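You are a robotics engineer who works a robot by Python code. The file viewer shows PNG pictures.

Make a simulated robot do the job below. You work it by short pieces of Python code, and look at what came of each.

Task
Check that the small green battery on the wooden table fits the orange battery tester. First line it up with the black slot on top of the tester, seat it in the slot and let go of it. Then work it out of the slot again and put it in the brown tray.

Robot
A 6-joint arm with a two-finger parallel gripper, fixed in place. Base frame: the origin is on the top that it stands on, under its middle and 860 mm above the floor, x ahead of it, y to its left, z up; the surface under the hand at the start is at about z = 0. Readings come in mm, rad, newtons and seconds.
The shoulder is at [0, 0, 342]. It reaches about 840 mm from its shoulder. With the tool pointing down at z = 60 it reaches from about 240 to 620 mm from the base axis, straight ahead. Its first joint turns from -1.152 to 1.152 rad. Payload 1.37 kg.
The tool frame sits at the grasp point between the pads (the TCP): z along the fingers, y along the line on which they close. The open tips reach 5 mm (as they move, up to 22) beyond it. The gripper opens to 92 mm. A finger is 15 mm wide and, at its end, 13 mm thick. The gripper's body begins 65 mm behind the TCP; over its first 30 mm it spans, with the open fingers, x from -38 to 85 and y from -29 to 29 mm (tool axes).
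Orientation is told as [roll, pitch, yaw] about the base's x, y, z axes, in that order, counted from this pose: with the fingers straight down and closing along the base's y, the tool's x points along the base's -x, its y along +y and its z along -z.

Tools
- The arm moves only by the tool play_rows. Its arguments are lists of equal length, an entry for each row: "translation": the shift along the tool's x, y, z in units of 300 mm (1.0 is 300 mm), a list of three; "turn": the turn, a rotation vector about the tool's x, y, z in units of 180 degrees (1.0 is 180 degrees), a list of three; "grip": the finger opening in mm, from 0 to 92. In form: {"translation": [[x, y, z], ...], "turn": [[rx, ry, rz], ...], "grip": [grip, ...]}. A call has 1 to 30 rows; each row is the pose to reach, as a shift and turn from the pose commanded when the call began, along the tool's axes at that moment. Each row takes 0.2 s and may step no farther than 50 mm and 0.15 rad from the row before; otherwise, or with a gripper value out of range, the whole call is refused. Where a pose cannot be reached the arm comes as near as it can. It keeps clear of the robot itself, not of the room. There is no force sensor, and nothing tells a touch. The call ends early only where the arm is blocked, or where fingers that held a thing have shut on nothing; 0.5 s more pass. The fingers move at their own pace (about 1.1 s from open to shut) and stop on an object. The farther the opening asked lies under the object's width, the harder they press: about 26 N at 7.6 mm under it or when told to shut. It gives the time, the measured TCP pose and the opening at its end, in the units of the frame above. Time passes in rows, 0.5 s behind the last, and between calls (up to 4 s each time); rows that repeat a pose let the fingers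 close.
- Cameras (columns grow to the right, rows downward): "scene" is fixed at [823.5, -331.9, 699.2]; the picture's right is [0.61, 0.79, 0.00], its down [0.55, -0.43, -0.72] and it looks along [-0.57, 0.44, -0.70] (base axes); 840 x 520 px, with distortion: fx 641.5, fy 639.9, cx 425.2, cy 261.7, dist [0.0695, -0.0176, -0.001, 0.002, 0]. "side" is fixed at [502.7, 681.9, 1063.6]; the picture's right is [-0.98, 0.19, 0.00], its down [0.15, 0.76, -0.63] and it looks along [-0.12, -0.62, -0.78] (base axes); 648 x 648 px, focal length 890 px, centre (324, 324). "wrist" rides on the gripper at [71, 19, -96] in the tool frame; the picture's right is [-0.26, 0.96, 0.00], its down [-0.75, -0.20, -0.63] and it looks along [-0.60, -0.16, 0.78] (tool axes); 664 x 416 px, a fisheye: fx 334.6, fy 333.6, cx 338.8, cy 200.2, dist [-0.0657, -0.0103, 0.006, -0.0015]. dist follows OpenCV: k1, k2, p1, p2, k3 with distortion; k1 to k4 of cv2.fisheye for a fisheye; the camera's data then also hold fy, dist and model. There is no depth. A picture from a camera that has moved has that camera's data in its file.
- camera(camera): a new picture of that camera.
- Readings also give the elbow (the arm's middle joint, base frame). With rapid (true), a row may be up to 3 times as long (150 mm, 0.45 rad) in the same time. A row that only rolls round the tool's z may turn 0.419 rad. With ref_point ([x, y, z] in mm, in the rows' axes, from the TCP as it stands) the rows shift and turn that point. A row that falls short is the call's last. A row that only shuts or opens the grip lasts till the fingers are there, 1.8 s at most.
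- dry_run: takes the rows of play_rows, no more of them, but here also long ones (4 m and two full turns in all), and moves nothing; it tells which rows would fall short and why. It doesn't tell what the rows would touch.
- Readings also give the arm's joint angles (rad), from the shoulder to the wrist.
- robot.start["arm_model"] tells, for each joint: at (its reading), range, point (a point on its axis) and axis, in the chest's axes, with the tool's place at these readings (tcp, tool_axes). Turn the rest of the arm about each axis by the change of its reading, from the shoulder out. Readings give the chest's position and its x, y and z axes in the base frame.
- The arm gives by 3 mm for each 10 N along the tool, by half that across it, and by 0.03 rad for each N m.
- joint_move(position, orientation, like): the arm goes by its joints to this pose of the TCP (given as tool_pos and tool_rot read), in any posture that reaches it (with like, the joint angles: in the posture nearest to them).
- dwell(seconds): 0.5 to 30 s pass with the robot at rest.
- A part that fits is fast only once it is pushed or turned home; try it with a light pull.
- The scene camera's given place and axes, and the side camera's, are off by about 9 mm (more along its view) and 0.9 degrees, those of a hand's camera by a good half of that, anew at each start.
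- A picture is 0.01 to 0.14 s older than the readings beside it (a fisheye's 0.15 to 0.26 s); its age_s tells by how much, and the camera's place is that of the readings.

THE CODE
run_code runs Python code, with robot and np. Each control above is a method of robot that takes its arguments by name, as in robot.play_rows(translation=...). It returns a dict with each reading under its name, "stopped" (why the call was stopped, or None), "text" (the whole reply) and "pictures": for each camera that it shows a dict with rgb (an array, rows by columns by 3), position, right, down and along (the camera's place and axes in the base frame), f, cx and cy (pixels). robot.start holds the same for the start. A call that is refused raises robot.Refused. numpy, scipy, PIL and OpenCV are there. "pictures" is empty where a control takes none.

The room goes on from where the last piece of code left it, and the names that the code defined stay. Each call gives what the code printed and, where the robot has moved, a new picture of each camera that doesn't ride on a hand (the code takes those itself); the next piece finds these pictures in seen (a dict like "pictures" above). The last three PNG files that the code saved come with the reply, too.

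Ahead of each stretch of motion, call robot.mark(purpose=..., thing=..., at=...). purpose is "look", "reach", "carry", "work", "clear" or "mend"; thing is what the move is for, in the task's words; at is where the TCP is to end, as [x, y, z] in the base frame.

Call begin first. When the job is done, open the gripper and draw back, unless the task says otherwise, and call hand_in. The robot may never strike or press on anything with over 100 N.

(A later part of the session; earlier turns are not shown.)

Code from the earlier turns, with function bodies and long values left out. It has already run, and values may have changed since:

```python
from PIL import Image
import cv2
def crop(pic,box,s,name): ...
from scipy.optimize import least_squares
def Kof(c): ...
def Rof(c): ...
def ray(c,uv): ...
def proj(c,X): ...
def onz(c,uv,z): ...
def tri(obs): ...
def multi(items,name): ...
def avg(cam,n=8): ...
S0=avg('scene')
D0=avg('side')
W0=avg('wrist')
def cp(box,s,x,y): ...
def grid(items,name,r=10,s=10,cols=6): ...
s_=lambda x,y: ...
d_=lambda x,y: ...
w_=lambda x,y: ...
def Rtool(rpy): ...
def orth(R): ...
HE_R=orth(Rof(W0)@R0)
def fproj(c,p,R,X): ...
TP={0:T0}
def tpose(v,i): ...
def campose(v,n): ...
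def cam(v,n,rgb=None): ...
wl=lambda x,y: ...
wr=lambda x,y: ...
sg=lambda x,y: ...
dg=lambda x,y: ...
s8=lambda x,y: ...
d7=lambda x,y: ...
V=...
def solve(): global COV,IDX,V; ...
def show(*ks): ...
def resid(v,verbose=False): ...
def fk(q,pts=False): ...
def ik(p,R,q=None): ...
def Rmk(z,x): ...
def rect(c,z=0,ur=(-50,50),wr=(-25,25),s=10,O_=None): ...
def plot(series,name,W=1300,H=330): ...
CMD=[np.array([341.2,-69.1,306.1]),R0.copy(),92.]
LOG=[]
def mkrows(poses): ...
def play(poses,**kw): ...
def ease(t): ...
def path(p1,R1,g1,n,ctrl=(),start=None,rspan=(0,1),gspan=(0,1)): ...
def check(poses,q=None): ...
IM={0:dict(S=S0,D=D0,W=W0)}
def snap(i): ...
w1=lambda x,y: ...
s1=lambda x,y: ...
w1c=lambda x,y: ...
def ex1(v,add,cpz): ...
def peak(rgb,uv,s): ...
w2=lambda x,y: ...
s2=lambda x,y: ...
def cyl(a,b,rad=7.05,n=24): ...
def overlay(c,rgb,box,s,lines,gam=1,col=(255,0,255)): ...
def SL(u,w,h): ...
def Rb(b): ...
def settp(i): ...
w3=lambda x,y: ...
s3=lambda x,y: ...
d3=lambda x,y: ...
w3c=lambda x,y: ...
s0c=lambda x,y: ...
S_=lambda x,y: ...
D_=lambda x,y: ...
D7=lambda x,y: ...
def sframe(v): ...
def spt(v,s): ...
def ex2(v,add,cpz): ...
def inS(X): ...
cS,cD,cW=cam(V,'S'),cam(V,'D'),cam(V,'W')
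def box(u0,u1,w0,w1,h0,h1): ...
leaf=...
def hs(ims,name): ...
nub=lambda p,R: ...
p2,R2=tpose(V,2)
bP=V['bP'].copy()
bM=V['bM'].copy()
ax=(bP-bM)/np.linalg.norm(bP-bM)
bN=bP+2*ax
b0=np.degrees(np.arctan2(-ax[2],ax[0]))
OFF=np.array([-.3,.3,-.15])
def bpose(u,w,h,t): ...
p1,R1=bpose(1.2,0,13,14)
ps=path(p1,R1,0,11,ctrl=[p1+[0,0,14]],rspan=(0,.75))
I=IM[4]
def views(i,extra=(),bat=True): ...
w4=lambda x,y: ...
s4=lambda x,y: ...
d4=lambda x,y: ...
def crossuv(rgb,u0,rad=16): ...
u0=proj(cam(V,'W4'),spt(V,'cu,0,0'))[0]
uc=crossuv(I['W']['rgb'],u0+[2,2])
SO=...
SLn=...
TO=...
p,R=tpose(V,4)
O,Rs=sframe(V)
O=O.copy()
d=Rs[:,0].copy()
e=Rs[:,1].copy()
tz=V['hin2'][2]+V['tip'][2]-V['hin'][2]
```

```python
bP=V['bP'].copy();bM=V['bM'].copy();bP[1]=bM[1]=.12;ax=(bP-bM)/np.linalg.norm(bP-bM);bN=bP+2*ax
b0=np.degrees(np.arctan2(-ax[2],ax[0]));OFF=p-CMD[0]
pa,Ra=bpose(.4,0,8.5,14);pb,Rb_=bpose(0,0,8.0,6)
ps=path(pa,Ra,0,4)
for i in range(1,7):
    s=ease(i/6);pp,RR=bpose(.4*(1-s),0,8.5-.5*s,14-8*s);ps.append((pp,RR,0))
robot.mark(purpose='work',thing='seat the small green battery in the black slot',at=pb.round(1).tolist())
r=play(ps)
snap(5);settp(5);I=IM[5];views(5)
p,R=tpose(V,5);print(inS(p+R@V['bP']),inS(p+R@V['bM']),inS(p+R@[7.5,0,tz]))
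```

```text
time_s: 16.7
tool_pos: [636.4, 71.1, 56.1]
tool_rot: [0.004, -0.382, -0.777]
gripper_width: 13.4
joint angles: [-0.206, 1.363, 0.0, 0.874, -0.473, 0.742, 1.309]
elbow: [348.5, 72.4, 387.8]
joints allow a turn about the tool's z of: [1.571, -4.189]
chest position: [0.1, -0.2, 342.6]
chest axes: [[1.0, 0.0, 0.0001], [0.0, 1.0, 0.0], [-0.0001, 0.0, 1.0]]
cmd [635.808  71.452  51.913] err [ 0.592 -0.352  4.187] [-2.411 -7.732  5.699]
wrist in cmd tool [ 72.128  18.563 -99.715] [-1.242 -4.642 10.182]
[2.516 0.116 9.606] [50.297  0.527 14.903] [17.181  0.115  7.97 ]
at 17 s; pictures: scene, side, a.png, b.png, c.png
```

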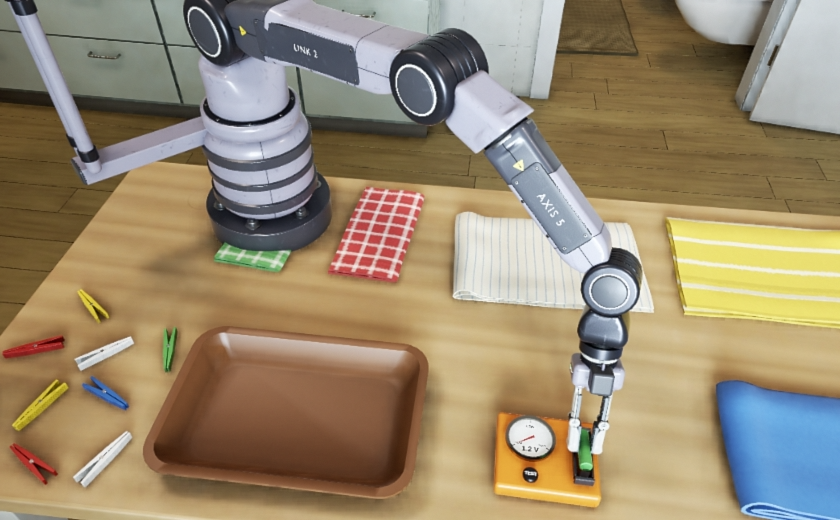

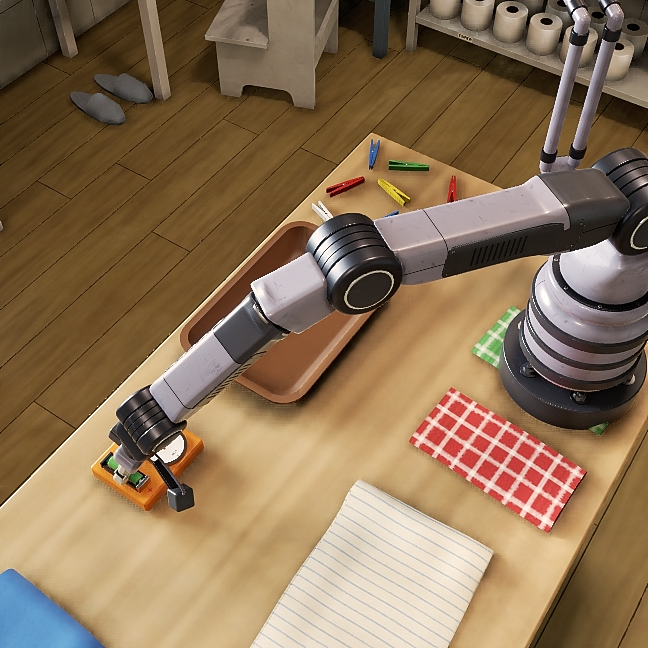

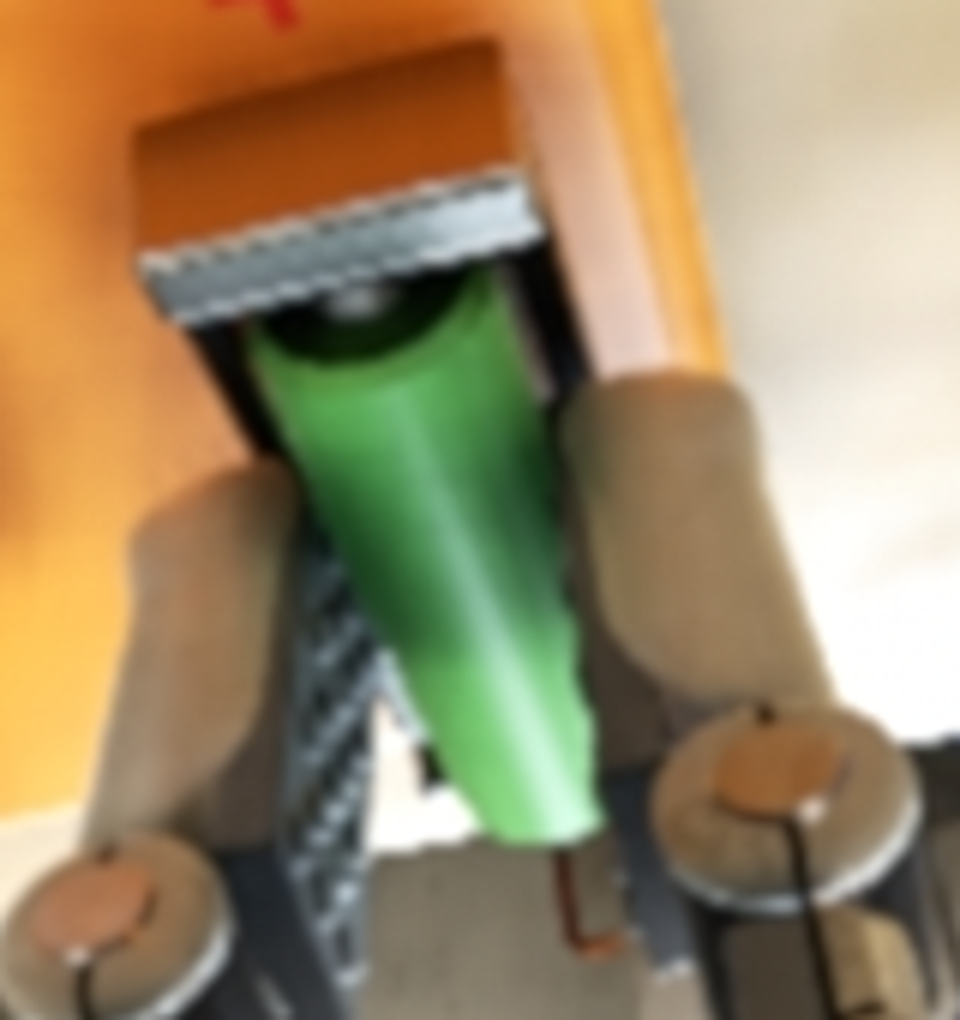

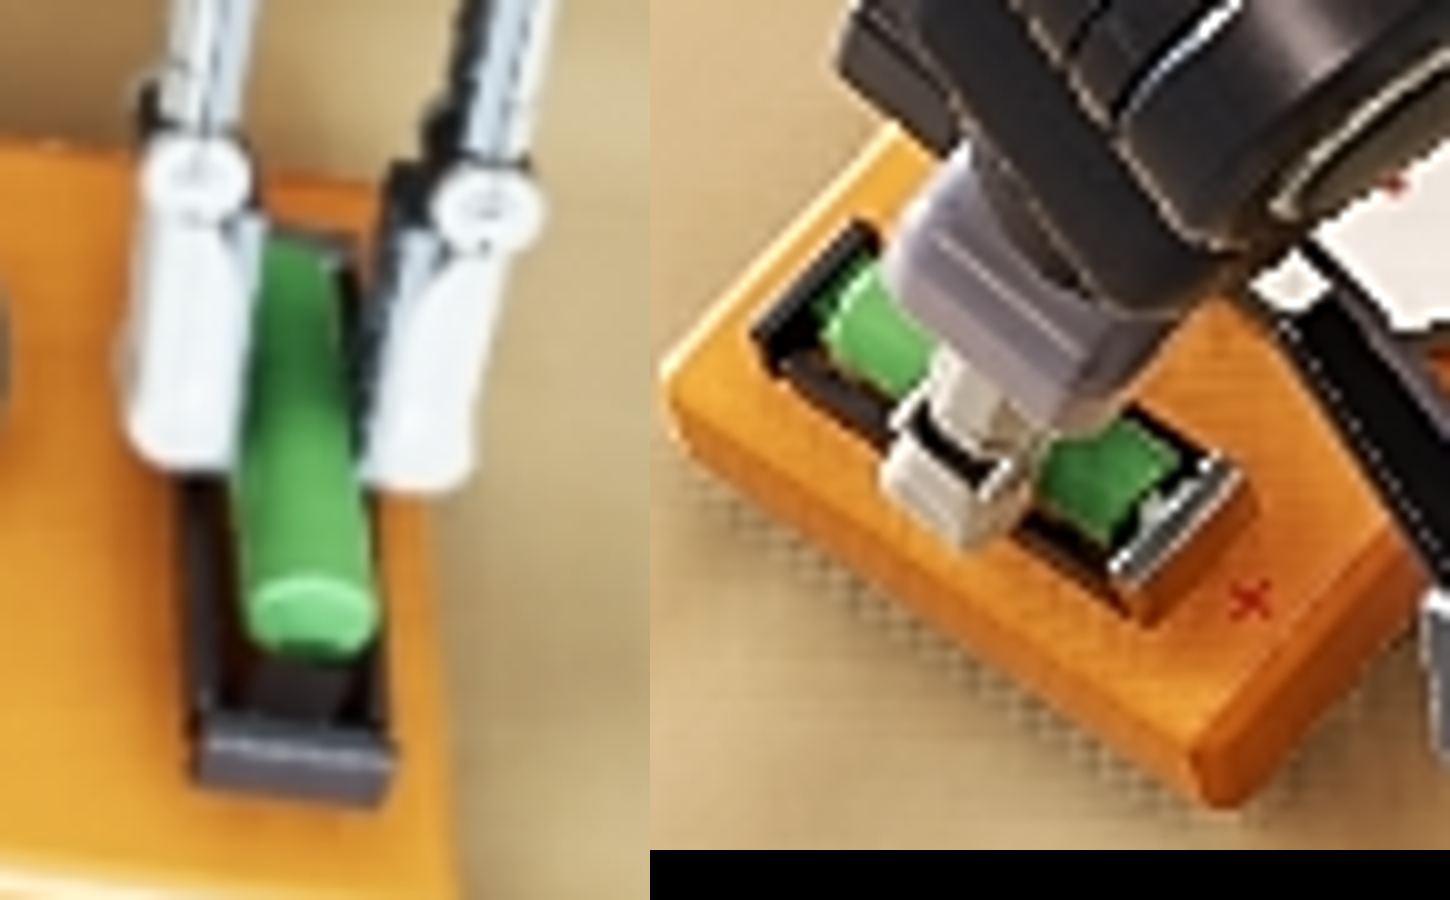

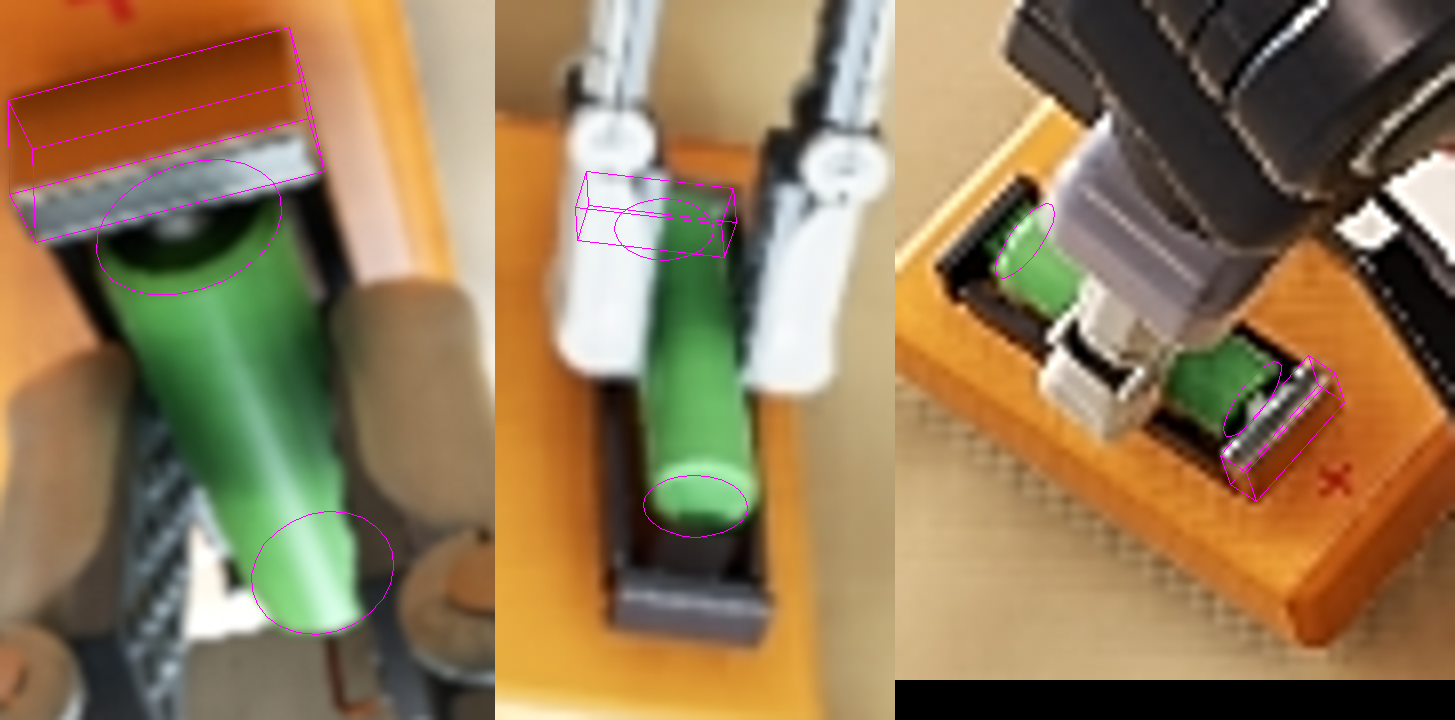

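```python
print(fk(np.array(r['joint angles']))[0]-CMD[0],[ (fk(np.array(a['joint angles']))[0]-c[0]).round(1) for a,c in LOG])
def settp(i):
    r=LOG[-1][0];Rm=Rtool(r['tool_rot']);w=IM[i]['W'];Rw=orth(Rof(w)).T@HE_R;pf,Rf=fk(np.array(r['joint angles']));R=orth(Rm+Rw)
    TP[i]=((np.array(r['tool_pos'])+w['position']-R@np.array([71.1,19,-95.3]))/2,R)
    print('tp-cmd',TP[i][0]-CMD[0])
settp(5)
p,R=tpose(V,5);print(inS(p+R@V['bP']),inS(p+R@V['bM']),inS(p+R@[7.5,0,tz]))
def shift(a,b,bx):
    f=lambda x:cv2.GaussianBlur(cv2.cvtColor(x['rgb'],cv2.COLOR_RGB2GRAY).astype(np.float32),(0,0),.8)
    A=f(a)[bx[1]:bx[3],bx[0]:bx[2]];M=np.array([[1,0,bx[0]],[0,1,bx[1]]],np.float32)
    cc,M=cv2.findTransformECC(A,f(b),M,cv2.MOTION_TRANSLATION,(3,100,1e-6),None,1);return M[:,2]-bx[:2],cc
def tester(i):
    for n,bx in[('S',(490,408,512,430)),('S',(515,462,548,490)),('S',(488,470,510,500)),('S',(570,478,606,510)),('D',(88,452,108,482)),('D',(136,488,162,514))]:
        s,cc=shift(IM[0][n],IM[i][n],bx);c=cam(V,n);u=(np.array(bx[:2])+bx[2:])/2;a=inS(onz(c,u,O[2]));print(n,a.round(0),(inS(onz(c,u+s,O[2]))-a).round(2),round(cc,3))
tester(5)
views(5,box(0,50,8.3,10.9,0,7.5)+box(0,50,-8.3,-10.9,0,7.5))
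overlay(cam(V,'W5'),I['W']['rgb'],(285,100,395,185),11,[],.5).save('a.png')
hs([overlay(cam(V,'S'),IM[k]['S']['rgb'],(565,440,605,492),14,[],.6) for k in(4,5)],'b.png')
```

```text
[0.546 0.5   4.126] [array([-0.9, -0.2,  0.2]), array([-0.4, -0.8,  0.2]), array([0.1, 0.6, 0.5]), array([ 0.4, -0.4,  0.5]), array([0.5, 0.5, 4.1])]
tp-cmd [-0.243  0.751  4.219]
[ 1.481  0.395 11.731] [49.261  0.806 17.029] [16.146  0.394 10.096]
S [-11. -94.   0.] [ 0.01  0.45 -0.  ] 0.963
S [ 60. -57.  -0.] [-0.32  0.66  0.  ] 0.995
S [ 76. -94.  -0.] [-0.42  0.6   0.  ] 0.998
S [73.  5. -0.] [-0.02  0.55  0.  ] 0.997
D [65. 13. -0.] [0.1  0.71 0.  ] 0.994
D [-24.  14.  -0.] [0.08 0.97 0.  ] 0.974
at 17 s; pictures: c.png, a.png, b.png
```

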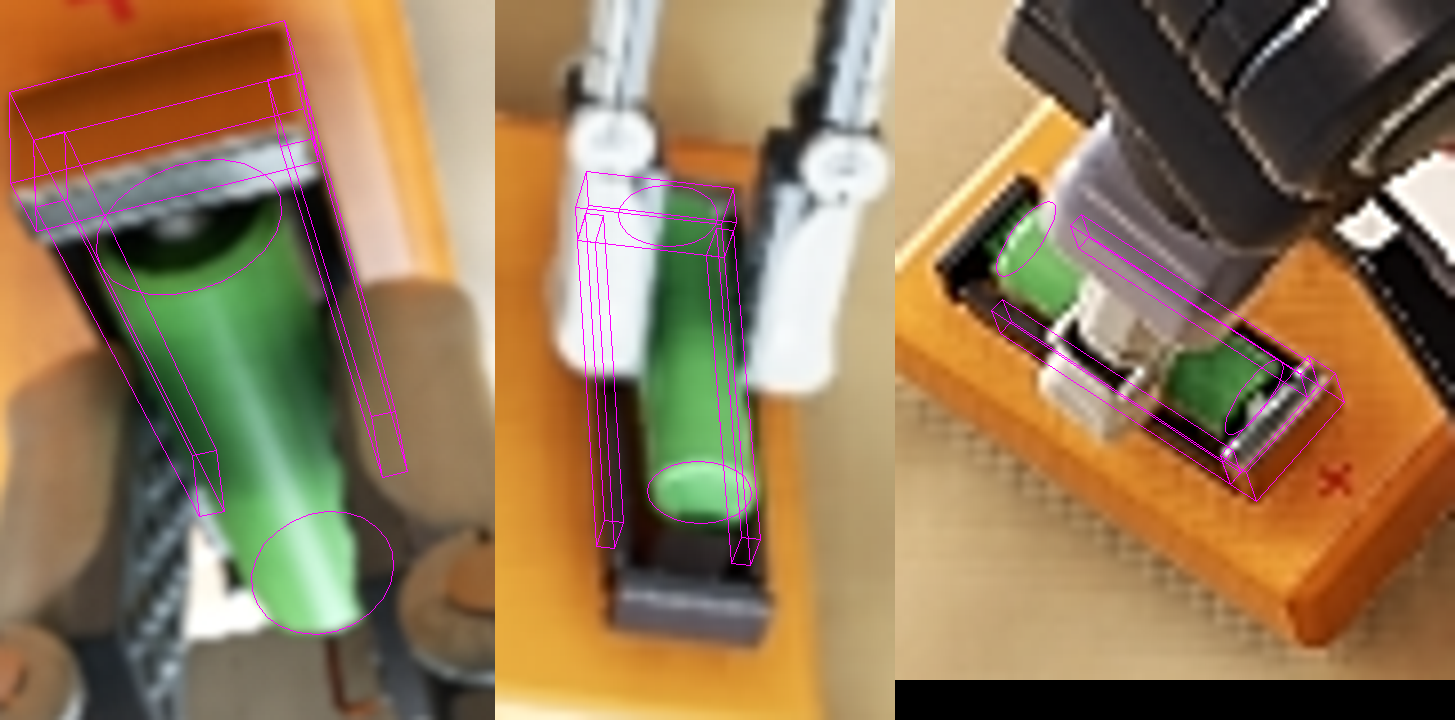

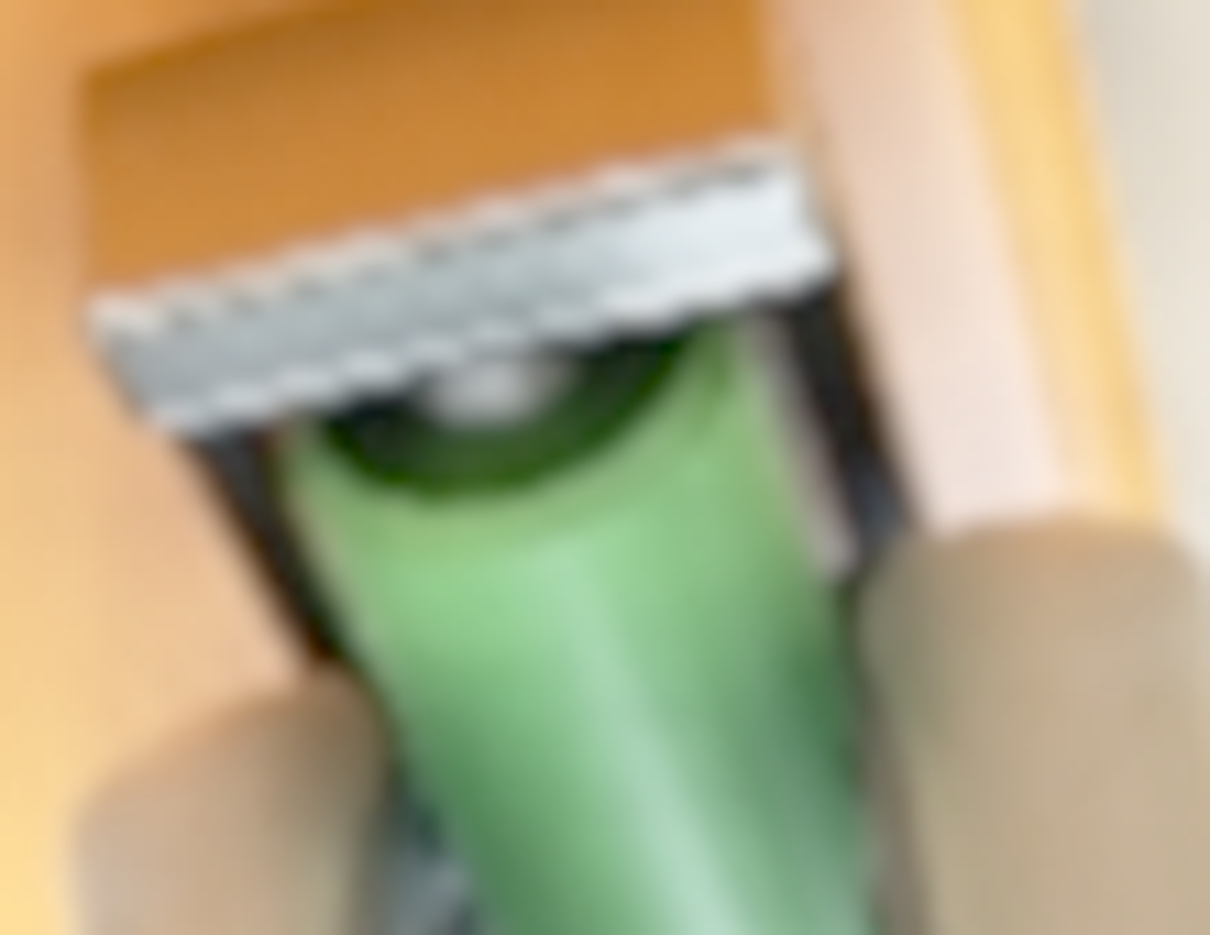

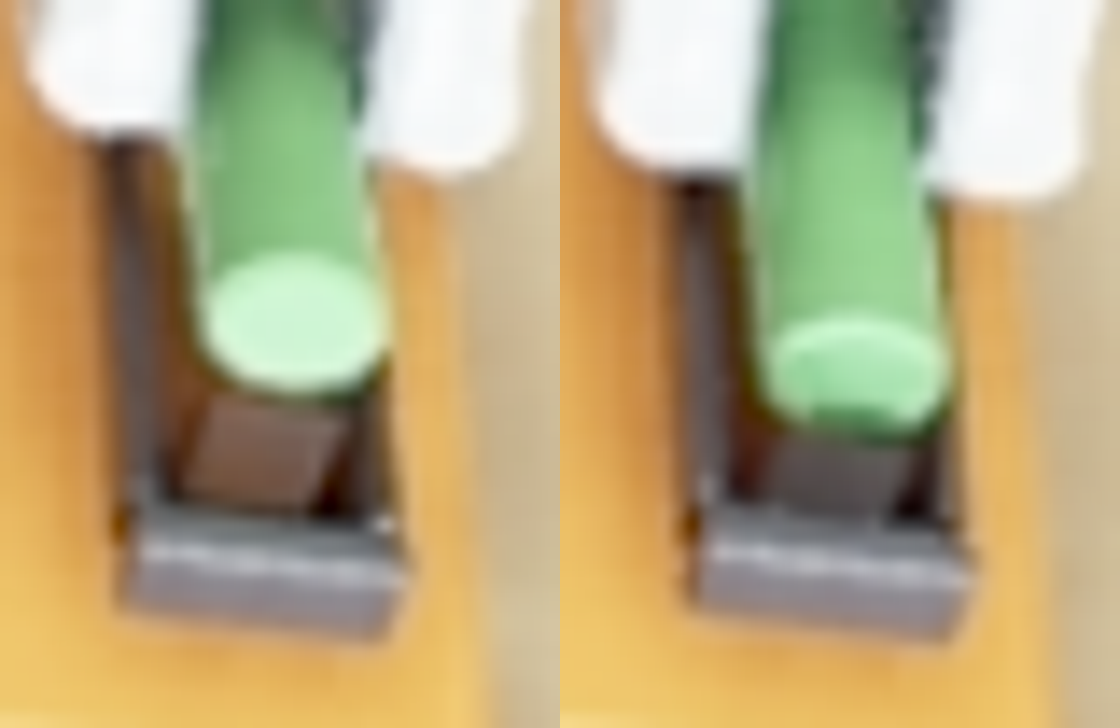

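```python
def relfit(i,so,to,dt0,dts=(.25,.25,3)):
    def f(x):
        v=dict(V);v['T%d'%i]=x[:6];s=V['slot'].copy();s[:3]+=x[6]*d+x[7]*e;s[3]+=x[8];v['slot']=s
        r_=[x[:6]/[.6,.6,.6,2,2,2],(x[6:]-dt0)/dts];p,R=tpose(v,i)
        for n,ss,uv,sg_ in so:r_.append((fproj(*campose(v,n),spt(v,ss))[0]-uv)/sg_)
        for n,k,sg_,uv,s in to:r_.append((fproj(*campose(v,n),p+R@(V[k]*[*sg_,1]))[0]-uv)/s)
        f.v=v;return np.concatenate(r_)
    s=least_squares(f,np.r_[np.zeros(6),dt0]);f(s.x);print(s.x.round(2),s.fun.round(1));v=f.v;V['T%d'%i]=v['T%d'%i].copy()
    o,Rr=sframe(v);p,R=tpose(v,i)
    for nm,X in[('nub',bN),('bP',bP),('bM',bM),('corner',np.array([7.5,0,tz]))]:print(nm,Rr.T@(p+R@X-o))
    return v
u0=proj(cam(V,'W5'),spt(V,'cu,0,0'))[0];uc=crossuv(I['W']['rgb'],u0+[1,2])
so=[('W5','cu,0,0',uc,.7),('W5','pu,-ow,0',w4(135,128),1),('W5','pu,ow,0',w4(495,35),1),('W5','pu,-ow,phh',w4(133,262),.8),('W5','pu,ow,phh',w4(523,165),.8),('W5','0,-ow,phh',w4(174,328),.8),('W5','0,ow,phh',w4(548,232),.8)]
to=[('S','bM',(1,1),s4(312,615),.5),('S','hin2',(-1,-1),s4(196,180),.4),('S','hin2',(-1,1),s4(489,211),.4),('D','bM',(1,1),d4(858,300),1)]
v5=relfit(5,so,to,np.array([.05,.7,0]))
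p,R=tpose(V,5)
hs([overlay(cam(V,'W%d'%k),IM[k]['W']['rgb'],(305,112,365,162),11,nub(*tpose(V,k)),.6) for k in(4,5)],'a.png')
hs([overlay(cam(V,'D'),IM[k]['D']['rgb'],(125,465,158,498),14,[],.6) for k in(0,4,5)],'b.png')
```

```text
[ 0.25  0.72 -0.36  0.04 -0.43 -0.28  0.09  0.56  0.5 ] [ 0.4  1.2 -0.6  0.  -0.2 -0.1  0.2 -0.6  0.2  0.5  0.4 -0.3  0.9  0.7  0.4  0.5 -0.2  0.4 -0.6 -0.9 -0.9 -0.5 -0.2 -0.2  0.  -0.5  0.1  0.7  0.3
  0.5  0.5]
nub [-0.918  0.514 11.142]
bP [ 1.07   0.527 11.363]
bM [48.849  0.852 16.674]
corner [15.735  0.518  9.732]
at 17 s; pictures: a.png, b.png
```

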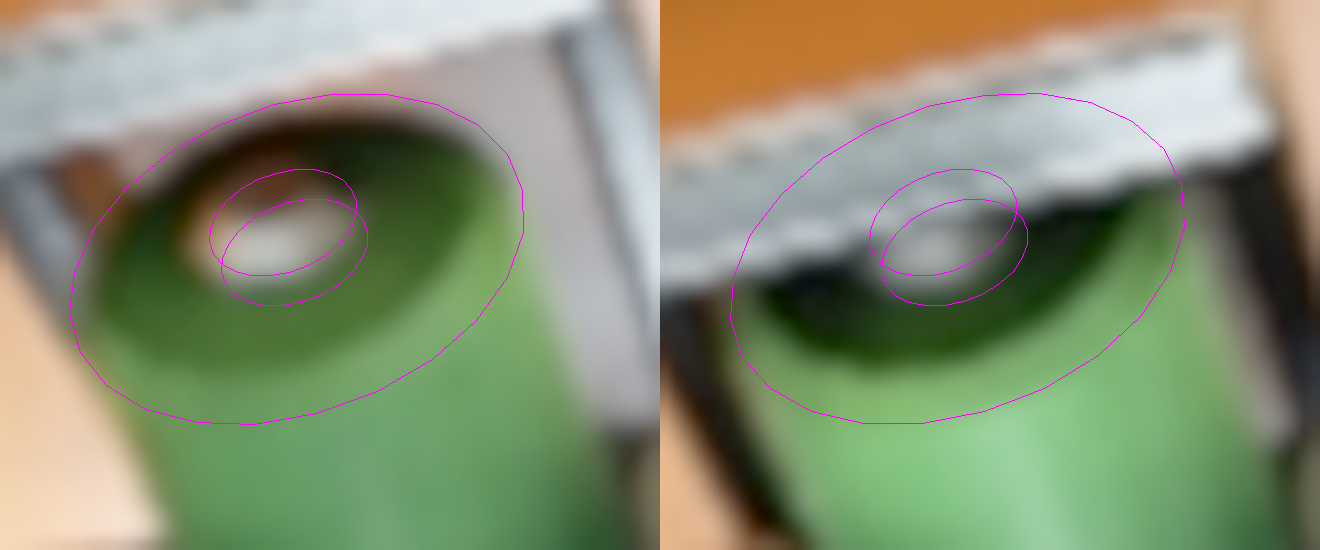

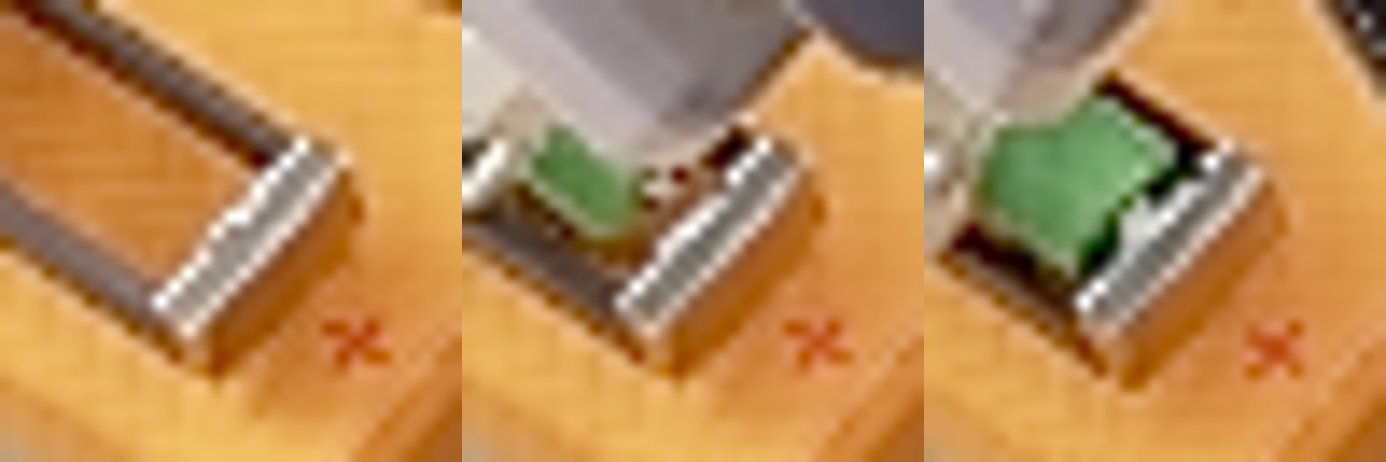

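```python
pc,Rc_=bpose(.4,0,4.8,7)
robot.mark(purpose='work',thing='press the small green battery into the black slot',at=pc.round(1).tolist())
r=play(path(pc,Rc_,0,4))
snap(6);settp(6);I=IM[6];views(6)
p,R=tpose(V,6);print(inS(p+R@bN),inS(p+R@V['bM']),inS(p+R@[7.5,0,tz]));tester(6)
```

```text
time_s: 17.7
tool_pos: [636.6, 71.3, 55.9]
tool_rot: [-0.001, -0.39, -0.785]
gripper_width: 13.4
joint angles: [-0.211, 1.365, 0.0, 0.873, -0.492, 0.745, 1.333]
elbow: [351.3, 74.4, 383.0]
joints allow a turn about the tool's z of: [1.571, -4.363]
chest position: [0.1, -0.2, 342.6]
chest axes: [[1.0, 0.0, 0.0002], [0.0, 1.0, 0.0], [-0.0002, 0.0, 1.0]]
cmd [635.835  71.426  48.989] err [ 0.765 -0.126  6.911] [ 0.938  2.252 -4.16 ]
wrist in cmd tool [  68.475   21.03  -100.631] [-0.798  2.955 -0.486]
tp-cmd [1.056 0.455 6.341]
[ 0.868  1.144 10.552] [50.581  1.089 16.561] [17.533  0.983  9.302]
S [-11. -94.   0.] [-0.12  0.63 -0.  ] 0.96
S [ 60. -57.  -0.] [-0.18  0.75  0.  ] 0.996
S [ 76. -94.  -0.] [-0.33  0.61  0.  ] 0.998
S [73.  5. -0.] [0.19 0.56 0.  ] 0.996
D [65. 13. -0.] [0.28 0.79 0.  ] 0.994
D [-24.  14.  -0.] [0.19 1.22 0.  ] 0.974
at 18 s; pictures: scene, side, a.png, b.png, c.png
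```

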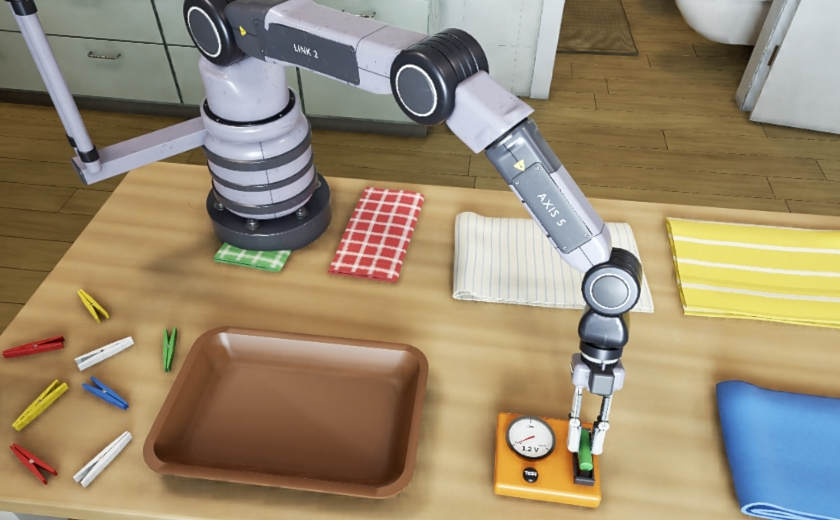

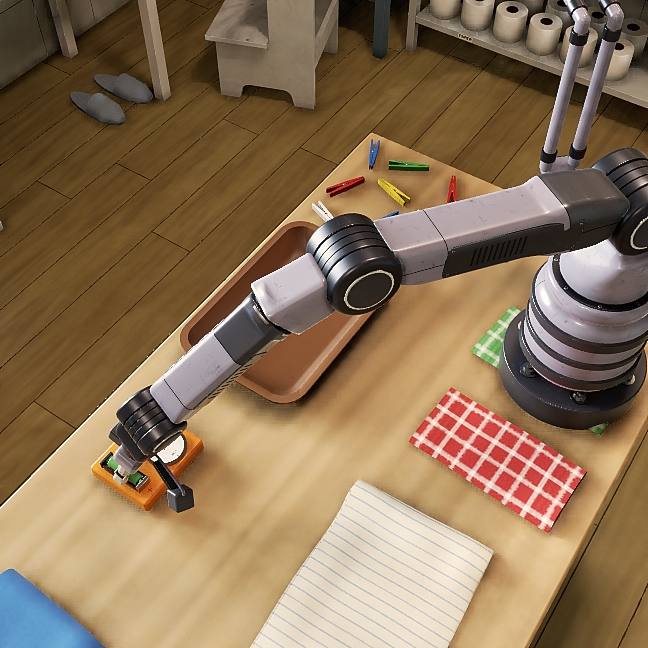

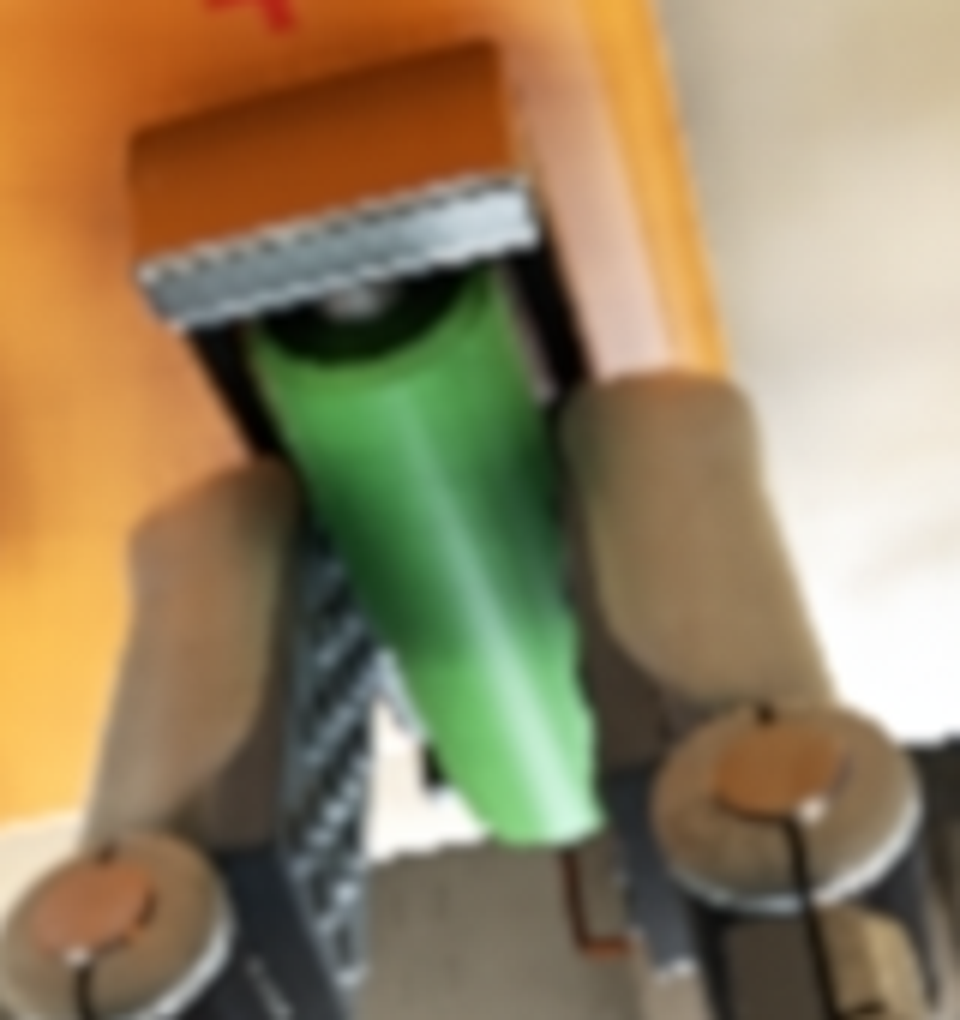

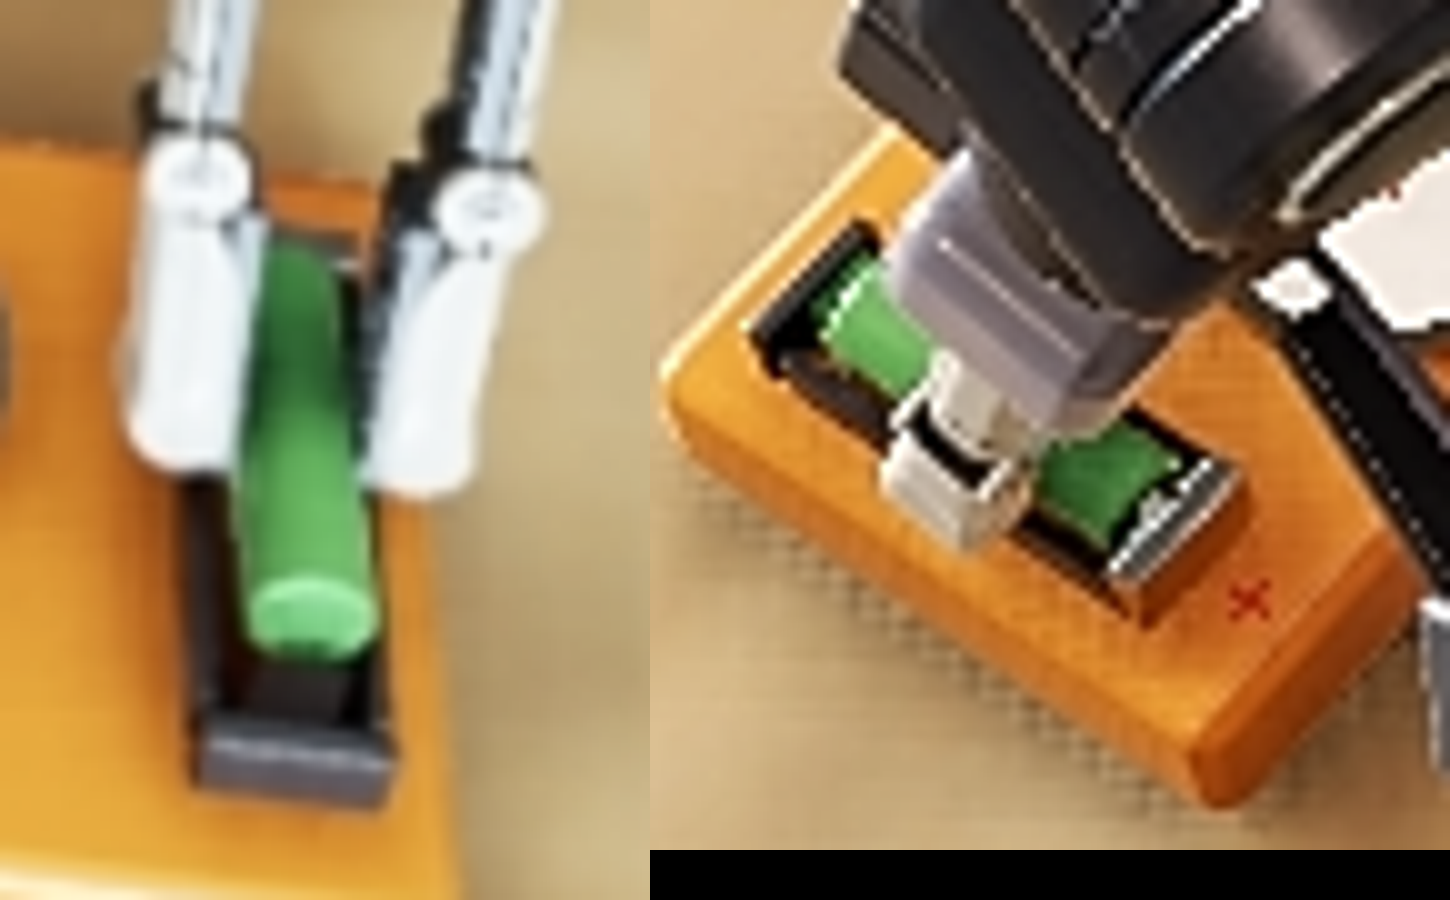

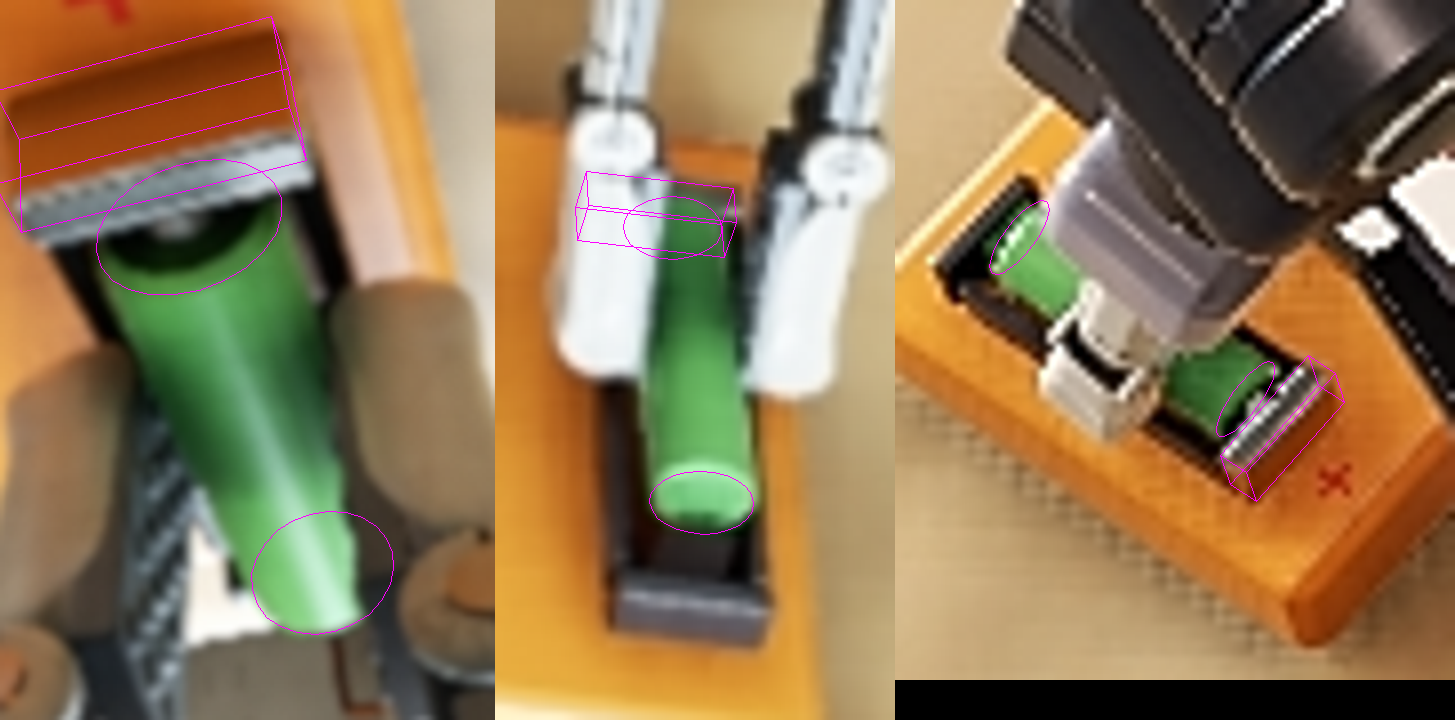

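```python
CN=np.array([7.5,0.12,tz])
def cpose(u,w,h,b):
    R=Rb(b);return SL(u,w,h)-R@CN-OFF,R
print(inS(CMD[0]+OFF+CMD[1]@CN))
pd_,Rd=cpose(17.0,.7,9.0,b0+11.5)
robot.mark(purpose='work',thing='tip the plus end of the battery down into the black slot',at=pd_.round(1).tolist())
ps=path(pd_,Rd,0,5)+[(pd_,Rd,18)]
r=play(ps)
snap(7);settp(7);I=IM[7];views(7)
p,R=tpose(V,7);print(inS(p+R@bN),inS(p+R@V['bM']),inS(p+R@CN));tester(7)
```

```text
[17.068  0.     3.581]
time_s: 19.3
tool_pos: [634.0, 73.8, 55.1]
tool_rot: [0.002, -0.468, -0.781]
gripper_width: 17.6
joint angles: [-0.232, 1.349, 0.0, 0.941, -0.637, 0.696, 1.478]
elbow: [347.4, 83.9, 390.1]
joints allow a turn about the tool's z of: [1.396, -4.363]
chest position: [0.1, -0.2, 342.6]
chest axes: [[1.0, 0.0, 0.0], [0.0, 1.0, 0.0], [0.0, 0.0, 1.0]]
cmd [635.048  73.192  54.258] err [-1.048  0.608  0.842] [3.236 0.731 1.126]
wrist in cmd tool [ 70.828  19.795 -97.699] [2.021 3.676 1.15 ]
tp-cmd [-0.552  0.989  1.367]
[-0.799  1.083  9.704] [48.305  1.185 19.52 ] [15.914  1.102  9.74 ]
S [-11. -94.   0.] [-0.23 -1.67 -0.  ] 0.961
S [ 60. -57.  -0.] [-0.36 -1.39  0.  ] 0.994
S [ 76. -94.  -0.] [-0.45 -1.41 -0.  ] 0.997
S [73.  5. -0.] [-0.19 -1.41  0.  ] 0.995
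D [65. 13. -0.] [-0.18 -1.36  0.  ] 0.995
D [-24.  14.  -0.] [-0.1 -1.2  0. ] 0.959
at 19 s; pictures: scene, side, a.png, b.png, c.png
```

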